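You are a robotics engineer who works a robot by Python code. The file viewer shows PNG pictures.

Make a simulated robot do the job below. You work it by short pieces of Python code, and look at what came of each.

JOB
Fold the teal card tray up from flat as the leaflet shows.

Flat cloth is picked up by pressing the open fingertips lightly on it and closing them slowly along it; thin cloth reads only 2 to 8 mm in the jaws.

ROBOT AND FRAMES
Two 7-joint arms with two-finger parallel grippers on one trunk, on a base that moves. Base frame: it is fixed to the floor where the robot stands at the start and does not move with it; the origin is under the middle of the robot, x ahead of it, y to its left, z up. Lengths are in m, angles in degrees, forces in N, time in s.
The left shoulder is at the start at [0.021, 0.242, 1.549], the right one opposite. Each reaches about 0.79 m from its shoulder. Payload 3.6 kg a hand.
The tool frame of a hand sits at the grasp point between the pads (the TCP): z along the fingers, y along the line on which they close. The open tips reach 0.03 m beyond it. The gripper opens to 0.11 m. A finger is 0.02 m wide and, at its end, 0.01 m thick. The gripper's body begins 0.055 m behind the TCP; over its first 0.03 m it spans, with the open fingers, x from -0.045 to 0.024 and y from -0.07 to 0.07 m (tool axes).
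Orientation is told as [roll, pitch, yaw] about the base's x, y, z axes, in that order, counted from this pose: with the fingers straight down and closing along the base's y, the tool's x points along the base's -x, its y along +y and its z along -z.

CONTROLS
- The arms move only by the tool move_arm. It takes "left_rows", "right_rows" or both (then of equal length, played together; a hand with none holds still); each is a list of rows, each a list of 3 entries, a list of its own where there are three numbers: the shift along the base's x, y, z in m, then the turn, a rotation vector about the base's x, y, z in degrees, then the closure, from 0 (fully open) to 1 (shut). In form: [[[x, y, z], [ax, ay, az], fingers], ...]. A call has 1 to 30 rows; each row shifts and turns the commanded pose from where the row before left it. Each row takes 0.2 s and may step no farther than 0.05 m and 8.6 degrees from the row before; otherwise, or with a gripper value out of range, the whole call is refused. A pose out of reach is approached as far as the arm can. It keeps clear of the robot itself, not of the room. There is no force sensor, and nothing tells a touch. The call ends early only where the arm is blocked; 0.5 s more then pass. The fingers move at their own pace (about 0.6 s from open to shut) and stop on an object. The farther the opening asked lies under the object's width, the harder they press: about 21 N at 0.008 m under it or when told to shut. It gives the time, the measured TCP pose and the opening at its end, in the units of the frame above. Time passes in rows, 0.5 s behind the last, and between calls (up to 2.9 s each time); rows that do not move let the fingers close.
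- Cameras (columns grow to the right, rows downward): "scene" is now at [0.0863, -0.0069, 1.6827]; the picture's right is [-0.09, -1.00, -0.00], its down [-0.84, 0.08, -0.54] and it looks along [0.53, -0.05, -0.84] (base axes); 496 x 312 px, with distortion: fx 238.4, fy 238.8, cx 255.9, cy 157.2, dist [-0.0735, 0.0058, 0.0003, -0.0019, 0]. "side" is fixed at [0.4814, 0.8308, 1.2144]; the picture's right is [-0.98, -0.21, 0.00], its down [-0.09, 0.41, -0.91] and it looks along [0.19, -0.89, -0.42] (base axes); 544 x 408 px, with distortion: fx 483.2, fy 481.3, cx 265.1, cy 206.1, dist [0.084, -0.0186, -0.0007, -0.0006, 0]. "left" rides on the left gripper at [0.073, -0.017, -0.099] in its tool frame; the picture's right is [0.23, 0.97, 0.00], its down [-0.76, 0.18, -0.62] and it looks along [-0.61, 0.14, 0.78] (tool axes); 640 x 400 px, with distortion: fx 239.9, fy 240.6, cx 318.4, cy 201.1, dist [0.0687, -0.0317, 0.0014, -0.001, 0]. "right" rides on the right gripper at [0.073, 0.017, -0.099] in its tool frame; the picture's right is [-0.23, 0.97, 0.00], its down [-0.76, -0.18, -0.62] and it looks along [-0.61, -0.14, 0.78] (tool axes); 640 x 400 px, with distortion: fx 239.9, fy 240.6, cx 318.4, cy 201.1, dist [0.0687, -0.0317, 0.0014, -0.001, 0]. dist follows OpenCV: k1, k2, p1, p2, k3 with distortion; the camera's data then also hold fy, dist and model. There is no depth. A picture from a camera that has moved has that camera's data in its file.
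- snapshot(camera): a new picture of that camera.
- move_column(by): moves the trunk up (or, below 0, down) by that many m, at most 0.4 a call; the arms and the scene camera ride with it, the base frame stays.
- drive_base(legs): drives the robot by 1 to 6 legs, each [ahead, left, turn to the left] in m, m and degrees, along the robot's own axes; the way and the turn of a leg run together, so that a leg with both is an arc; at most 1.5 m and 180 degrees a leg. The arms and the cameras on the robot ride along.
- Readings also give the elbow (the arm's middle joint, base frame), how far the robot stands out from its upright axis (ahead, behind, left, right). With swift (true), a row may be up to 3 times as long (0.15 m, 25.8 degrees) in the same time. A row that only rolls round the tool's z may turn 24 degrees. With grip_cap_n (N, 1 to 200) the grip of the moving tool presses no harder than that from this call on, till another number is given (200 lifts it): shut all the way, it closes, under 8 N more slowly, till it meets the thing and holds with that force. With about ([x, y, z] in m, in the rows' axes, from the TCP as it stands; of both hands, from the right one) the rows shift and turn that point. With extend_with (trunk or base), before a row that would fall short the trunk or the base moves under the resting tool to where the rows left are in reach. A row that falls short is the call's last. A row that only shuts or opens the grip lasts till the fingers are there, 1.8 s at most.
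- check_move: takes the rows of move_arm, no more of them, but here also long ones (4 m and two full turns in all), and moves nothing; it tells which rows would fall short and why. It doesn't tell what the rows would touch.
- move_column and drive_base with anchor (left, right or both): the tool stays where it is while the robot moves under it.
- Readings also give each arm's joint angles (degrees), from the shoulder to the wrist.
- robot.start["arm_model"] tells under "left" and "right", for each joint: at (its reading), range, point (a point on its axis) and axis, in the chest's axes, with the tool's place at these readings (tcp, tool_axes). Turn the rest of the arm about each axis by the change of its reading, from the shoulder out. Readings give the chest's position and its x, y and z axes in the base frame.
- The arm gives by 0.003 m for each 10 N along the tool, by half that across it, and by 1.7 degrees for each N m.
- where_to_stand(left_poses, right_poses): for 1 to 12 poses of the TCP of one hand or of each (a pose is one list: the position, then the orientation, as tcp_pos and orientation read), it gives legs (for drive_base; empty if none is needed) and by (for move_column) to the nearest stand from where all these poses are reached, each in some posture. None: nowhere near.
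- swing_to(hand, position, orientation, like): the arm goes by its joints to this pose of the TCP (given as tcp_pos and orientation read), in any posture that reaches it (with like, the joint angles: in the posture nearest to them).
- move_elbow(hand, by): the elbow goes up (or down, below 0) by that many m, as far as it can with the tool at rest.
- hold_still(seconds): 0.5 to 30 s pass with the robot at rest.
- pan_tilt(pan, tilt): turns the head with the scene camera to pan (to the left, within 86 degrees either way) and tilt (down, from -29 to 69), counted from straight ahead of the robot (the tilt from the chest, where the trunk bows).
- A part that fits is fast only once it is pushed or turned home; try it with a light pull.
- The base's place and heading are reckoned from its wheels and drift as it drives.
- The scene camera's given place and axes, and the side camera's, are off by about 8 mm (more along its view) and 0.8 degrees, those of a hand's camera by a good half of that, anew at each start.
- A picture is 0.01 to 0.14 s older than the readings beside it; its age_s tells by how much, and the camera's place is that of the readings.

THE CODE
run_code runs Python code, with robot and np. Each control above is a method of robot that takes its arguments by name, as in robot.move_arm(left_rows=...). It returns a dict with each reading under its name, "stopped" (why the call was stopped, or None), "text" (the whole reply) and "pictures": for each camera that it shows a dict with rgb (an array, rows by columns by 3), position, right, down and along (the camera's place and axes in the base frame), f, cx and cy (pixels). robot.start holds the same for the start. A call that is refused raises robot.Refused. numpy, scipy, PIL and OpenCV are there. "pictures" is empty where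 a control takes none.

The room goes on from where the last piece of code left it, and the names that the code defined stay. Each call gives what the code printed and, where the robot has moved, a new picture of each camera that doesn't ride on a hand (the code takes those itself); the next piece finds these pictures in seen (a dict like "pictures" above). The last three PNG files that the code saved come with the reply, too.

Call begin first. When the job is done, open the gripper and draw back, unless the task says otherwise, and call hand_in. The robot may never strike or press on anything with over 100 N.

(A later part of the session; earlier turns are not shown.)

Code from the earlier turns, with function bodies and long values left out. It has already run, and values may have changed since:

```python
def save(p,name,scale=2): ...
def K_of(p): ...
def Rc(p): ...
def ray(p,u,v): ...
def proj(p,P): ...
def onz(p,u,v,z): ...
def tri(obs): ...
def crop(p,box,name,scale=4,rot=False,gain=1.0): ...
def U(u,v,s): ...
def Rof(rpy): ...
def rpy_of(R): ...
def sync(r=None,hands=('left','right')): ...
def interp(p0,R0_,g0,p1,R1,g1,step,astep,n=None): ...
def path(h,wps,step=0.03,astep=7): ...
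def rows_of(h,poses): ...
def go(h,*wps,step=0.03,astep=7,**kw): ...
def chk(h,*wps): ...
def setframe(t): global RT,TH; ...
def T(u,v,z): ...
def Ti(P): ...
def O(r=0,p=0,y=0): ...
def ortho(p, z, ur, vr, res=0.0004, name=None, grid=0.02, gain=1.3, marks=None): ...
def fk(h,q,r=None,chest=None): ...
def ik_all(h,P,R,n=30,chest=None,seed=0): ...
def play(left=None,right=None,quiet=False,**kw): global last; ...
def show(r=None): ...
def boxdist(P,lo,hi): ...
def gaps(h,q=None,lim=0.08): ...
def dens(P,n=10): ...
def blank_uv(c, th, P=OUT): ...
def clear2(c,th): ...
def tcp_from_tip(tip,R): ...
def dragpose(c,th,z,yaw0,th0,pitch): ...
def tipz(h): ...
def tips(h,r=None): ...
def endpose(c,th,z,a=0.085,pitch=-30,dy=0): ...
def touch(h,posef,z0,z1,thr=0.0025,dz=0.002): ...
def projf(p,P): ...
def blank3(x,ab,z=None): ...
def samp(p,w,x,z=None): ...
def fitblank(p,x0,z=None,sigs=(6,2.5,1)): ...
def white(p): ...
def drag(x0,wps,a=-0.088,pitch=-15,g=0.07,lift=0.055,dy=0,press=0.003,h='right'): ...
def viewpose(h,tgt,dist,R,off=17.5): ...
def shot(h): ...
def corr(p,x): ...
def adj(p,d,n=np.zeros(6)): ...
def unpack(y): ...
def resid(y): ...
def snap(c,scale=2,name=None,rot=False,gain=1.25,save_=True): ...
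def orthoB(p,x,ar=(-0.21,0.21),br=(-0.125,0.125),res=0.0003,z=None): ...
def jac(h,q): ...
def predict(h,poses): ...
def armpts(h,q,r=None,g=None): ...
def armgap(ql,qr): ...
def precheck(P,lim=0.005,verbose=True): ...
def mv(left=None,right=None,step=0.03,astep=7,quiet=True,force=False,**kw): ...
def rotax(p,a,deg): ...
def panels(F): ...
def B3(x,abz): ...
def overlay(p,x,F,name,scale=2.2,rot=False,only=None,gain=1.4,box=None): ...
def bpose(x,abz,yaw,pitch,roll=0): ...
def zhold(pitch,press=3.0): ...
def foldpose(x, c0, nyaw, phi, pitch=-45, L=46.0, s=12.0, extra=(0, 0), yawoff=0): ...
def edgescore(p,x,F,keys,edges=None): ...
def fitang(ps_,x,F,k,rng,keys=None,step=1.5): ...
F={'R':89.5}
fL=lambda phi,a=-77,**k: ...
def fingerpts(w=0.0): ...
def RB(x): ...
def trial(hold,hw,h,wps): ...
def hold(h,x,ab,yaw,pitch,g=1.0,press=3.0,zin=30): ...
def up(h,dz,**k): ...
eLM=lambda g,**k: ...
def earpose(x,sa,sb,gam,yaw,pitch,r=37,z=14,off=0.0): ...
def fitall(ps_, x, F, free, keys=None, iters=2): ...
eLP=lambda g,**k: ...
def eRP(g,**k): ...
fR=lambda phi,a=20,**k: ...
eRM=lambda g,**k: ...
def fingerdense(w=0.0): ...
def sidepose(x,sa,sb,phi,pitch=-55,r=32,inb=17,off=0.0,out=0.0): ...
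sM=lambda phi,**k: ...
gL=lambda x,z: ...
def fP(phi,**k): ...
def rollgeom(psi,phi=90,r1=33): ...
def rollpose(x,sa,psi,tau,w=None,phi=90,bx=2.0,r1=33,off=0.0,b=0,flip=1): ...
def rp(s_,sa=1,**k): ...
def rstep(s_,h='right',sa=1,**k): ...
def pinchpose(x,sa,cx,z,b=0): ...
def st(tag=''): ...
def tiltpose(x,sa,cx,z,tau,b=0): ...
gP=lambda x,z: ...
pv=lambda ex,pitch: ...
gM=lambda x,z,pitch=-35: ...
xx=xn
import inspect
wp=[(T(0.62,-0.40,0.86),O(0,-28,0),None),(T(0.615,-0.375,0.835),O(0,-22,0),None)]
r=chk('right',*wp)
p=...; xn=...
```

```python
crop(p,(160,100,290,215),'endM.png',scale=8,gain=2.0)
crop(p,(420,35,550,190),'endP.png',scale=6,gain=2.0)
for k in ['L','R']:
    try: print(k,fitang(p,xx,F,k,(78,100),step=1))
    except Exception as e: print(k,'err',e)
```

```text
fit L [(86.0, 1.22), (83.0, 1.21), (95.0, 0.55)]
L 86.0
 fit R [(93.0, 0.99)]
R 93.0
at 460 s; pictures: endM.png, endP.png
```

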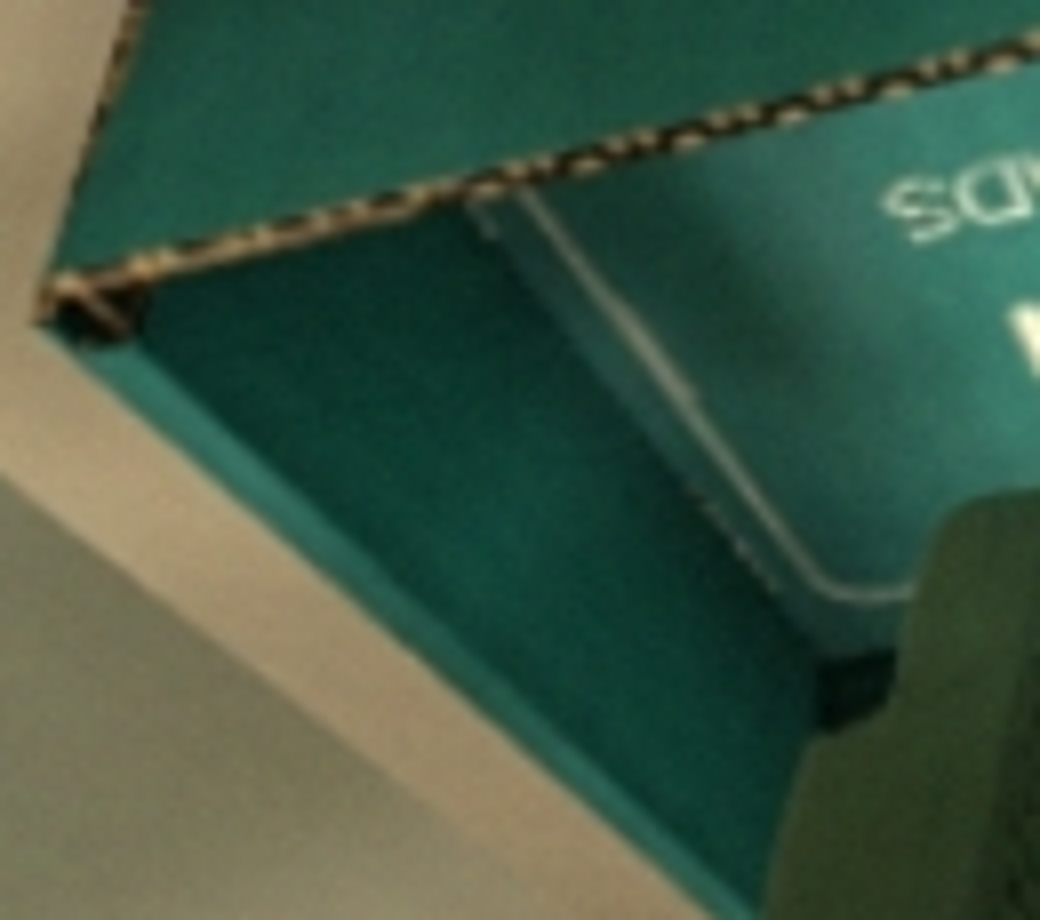

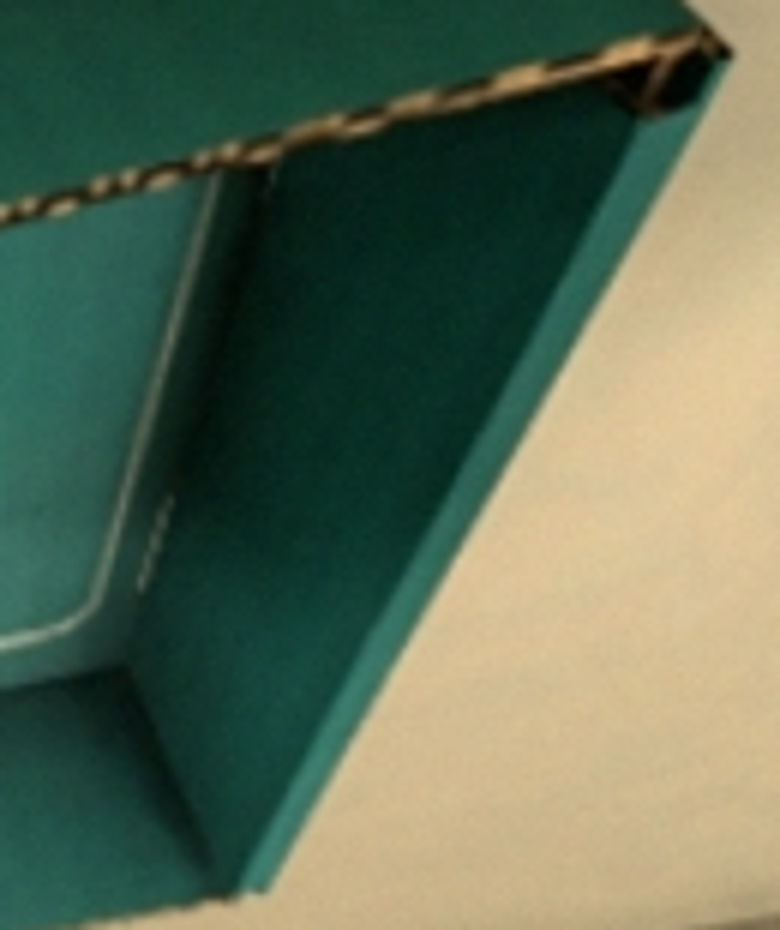

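```python
wp=[(T(0.58,-0.41,0.88),O(0,-28,0),None),(T(0.42,-0.47,0.93),O(0,-28,0),None)]
r=chk('right',*wp)
if 'fall short' not in r['text']:
    mv(right=wp,step=0.02)
    mv(right=[(None,None,0.0)],left=[(None,None,0.0)])
    show(); print(gaps('right'),gaps('left'))
    r=robot.hold_still(seconds=5)
    p2=snap('scene'); p3=snap('side')
    crop(p2,(150,100,290,180),'tray_scene.png',scale=7,gain=1.4)
```

```text
every row is in reach
t 463.8 stopped: None
  left uvz [ 0.3836 -0.1812  1.0309] rpy [  0.3 -24.8 -45.2] w 0.11 err mm [ 0.2  0.1 -0.6] j [121, 88, -103, 138, 118, -84, 30]
  right uvz [ 0.4212 -0.4703  0.9299] rpy [ -0.  -27.9  -0.1] w 0.11 err mm [ 1.2 -0.3 -0.1] j [92, 11, -97, 119, 92, -117, 147]
{} {'leaf_hi': (0.073, 'body')}
at 469 s; pictures: scene, side, scene.png, side.png, tray_scene.png
```

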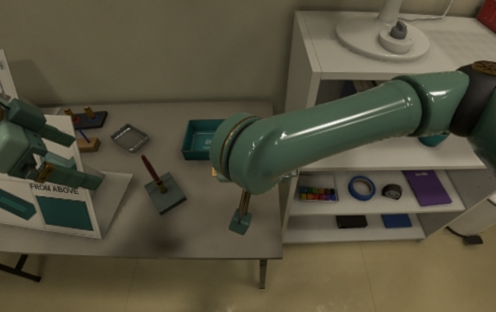

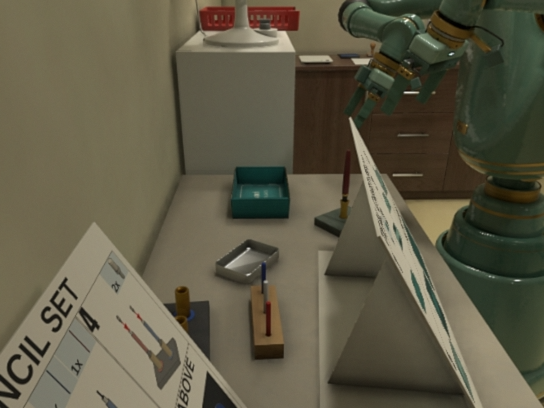

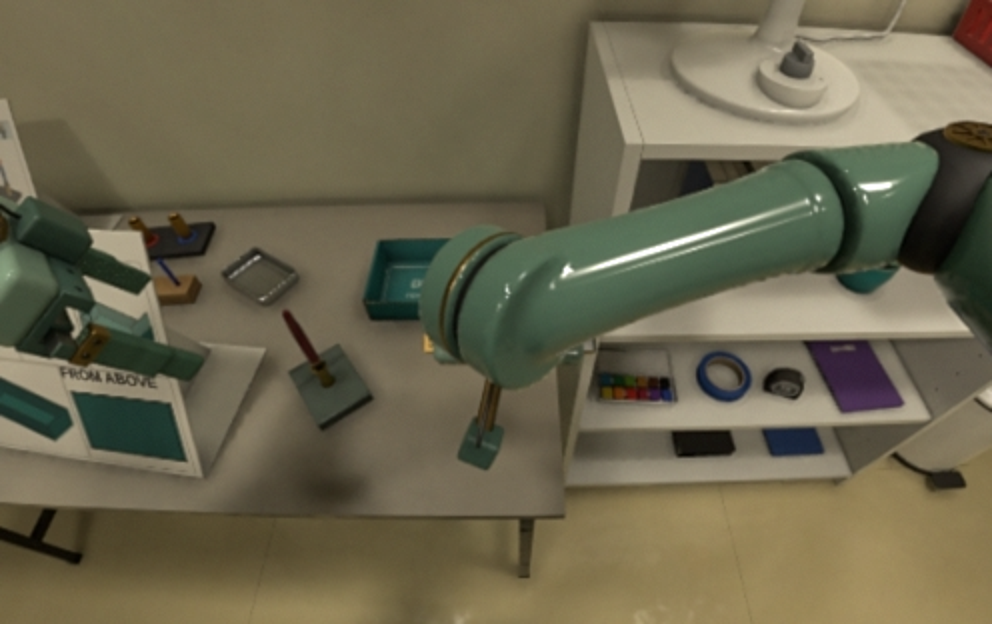

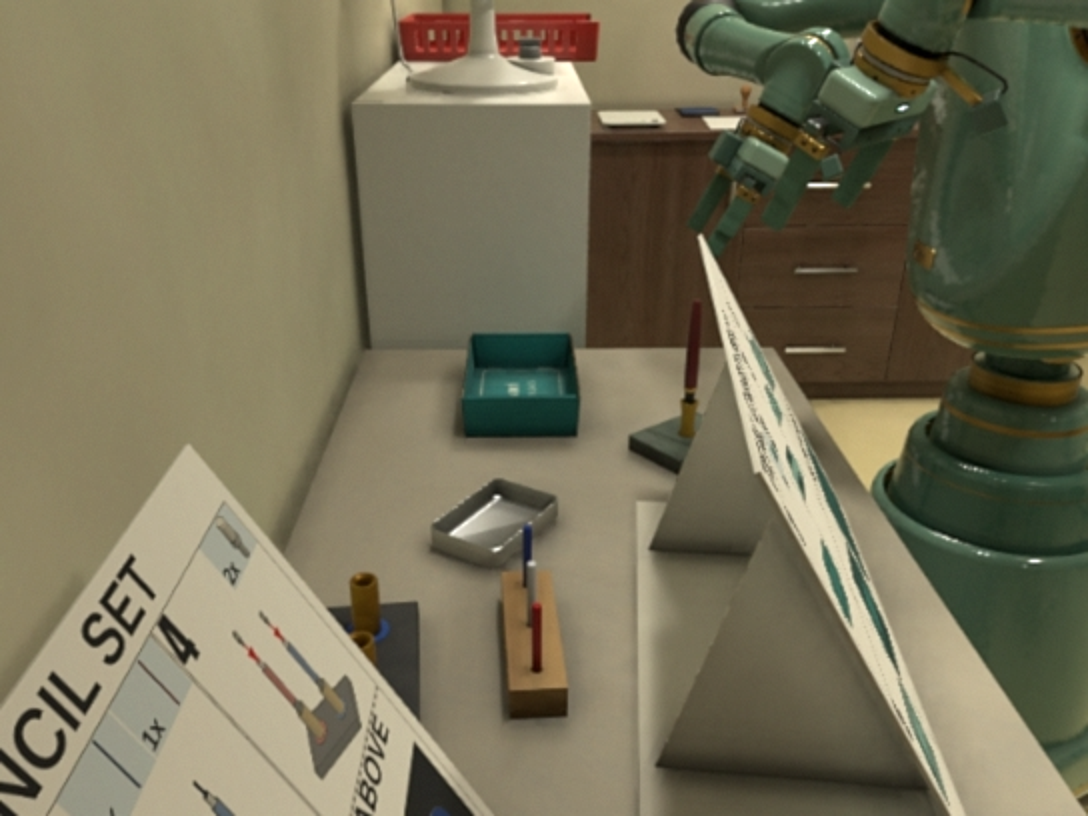

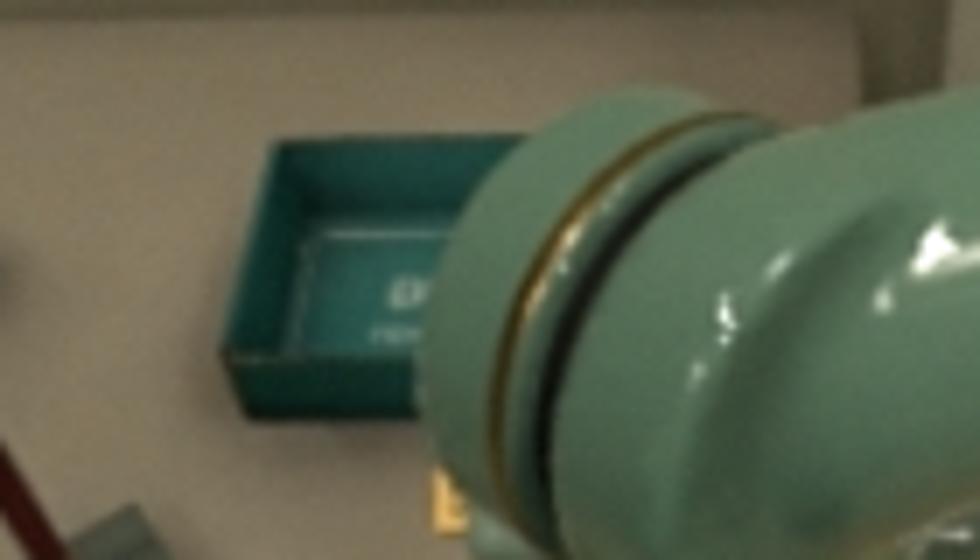

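Request:
hand_in()

```text
Handed in.
```

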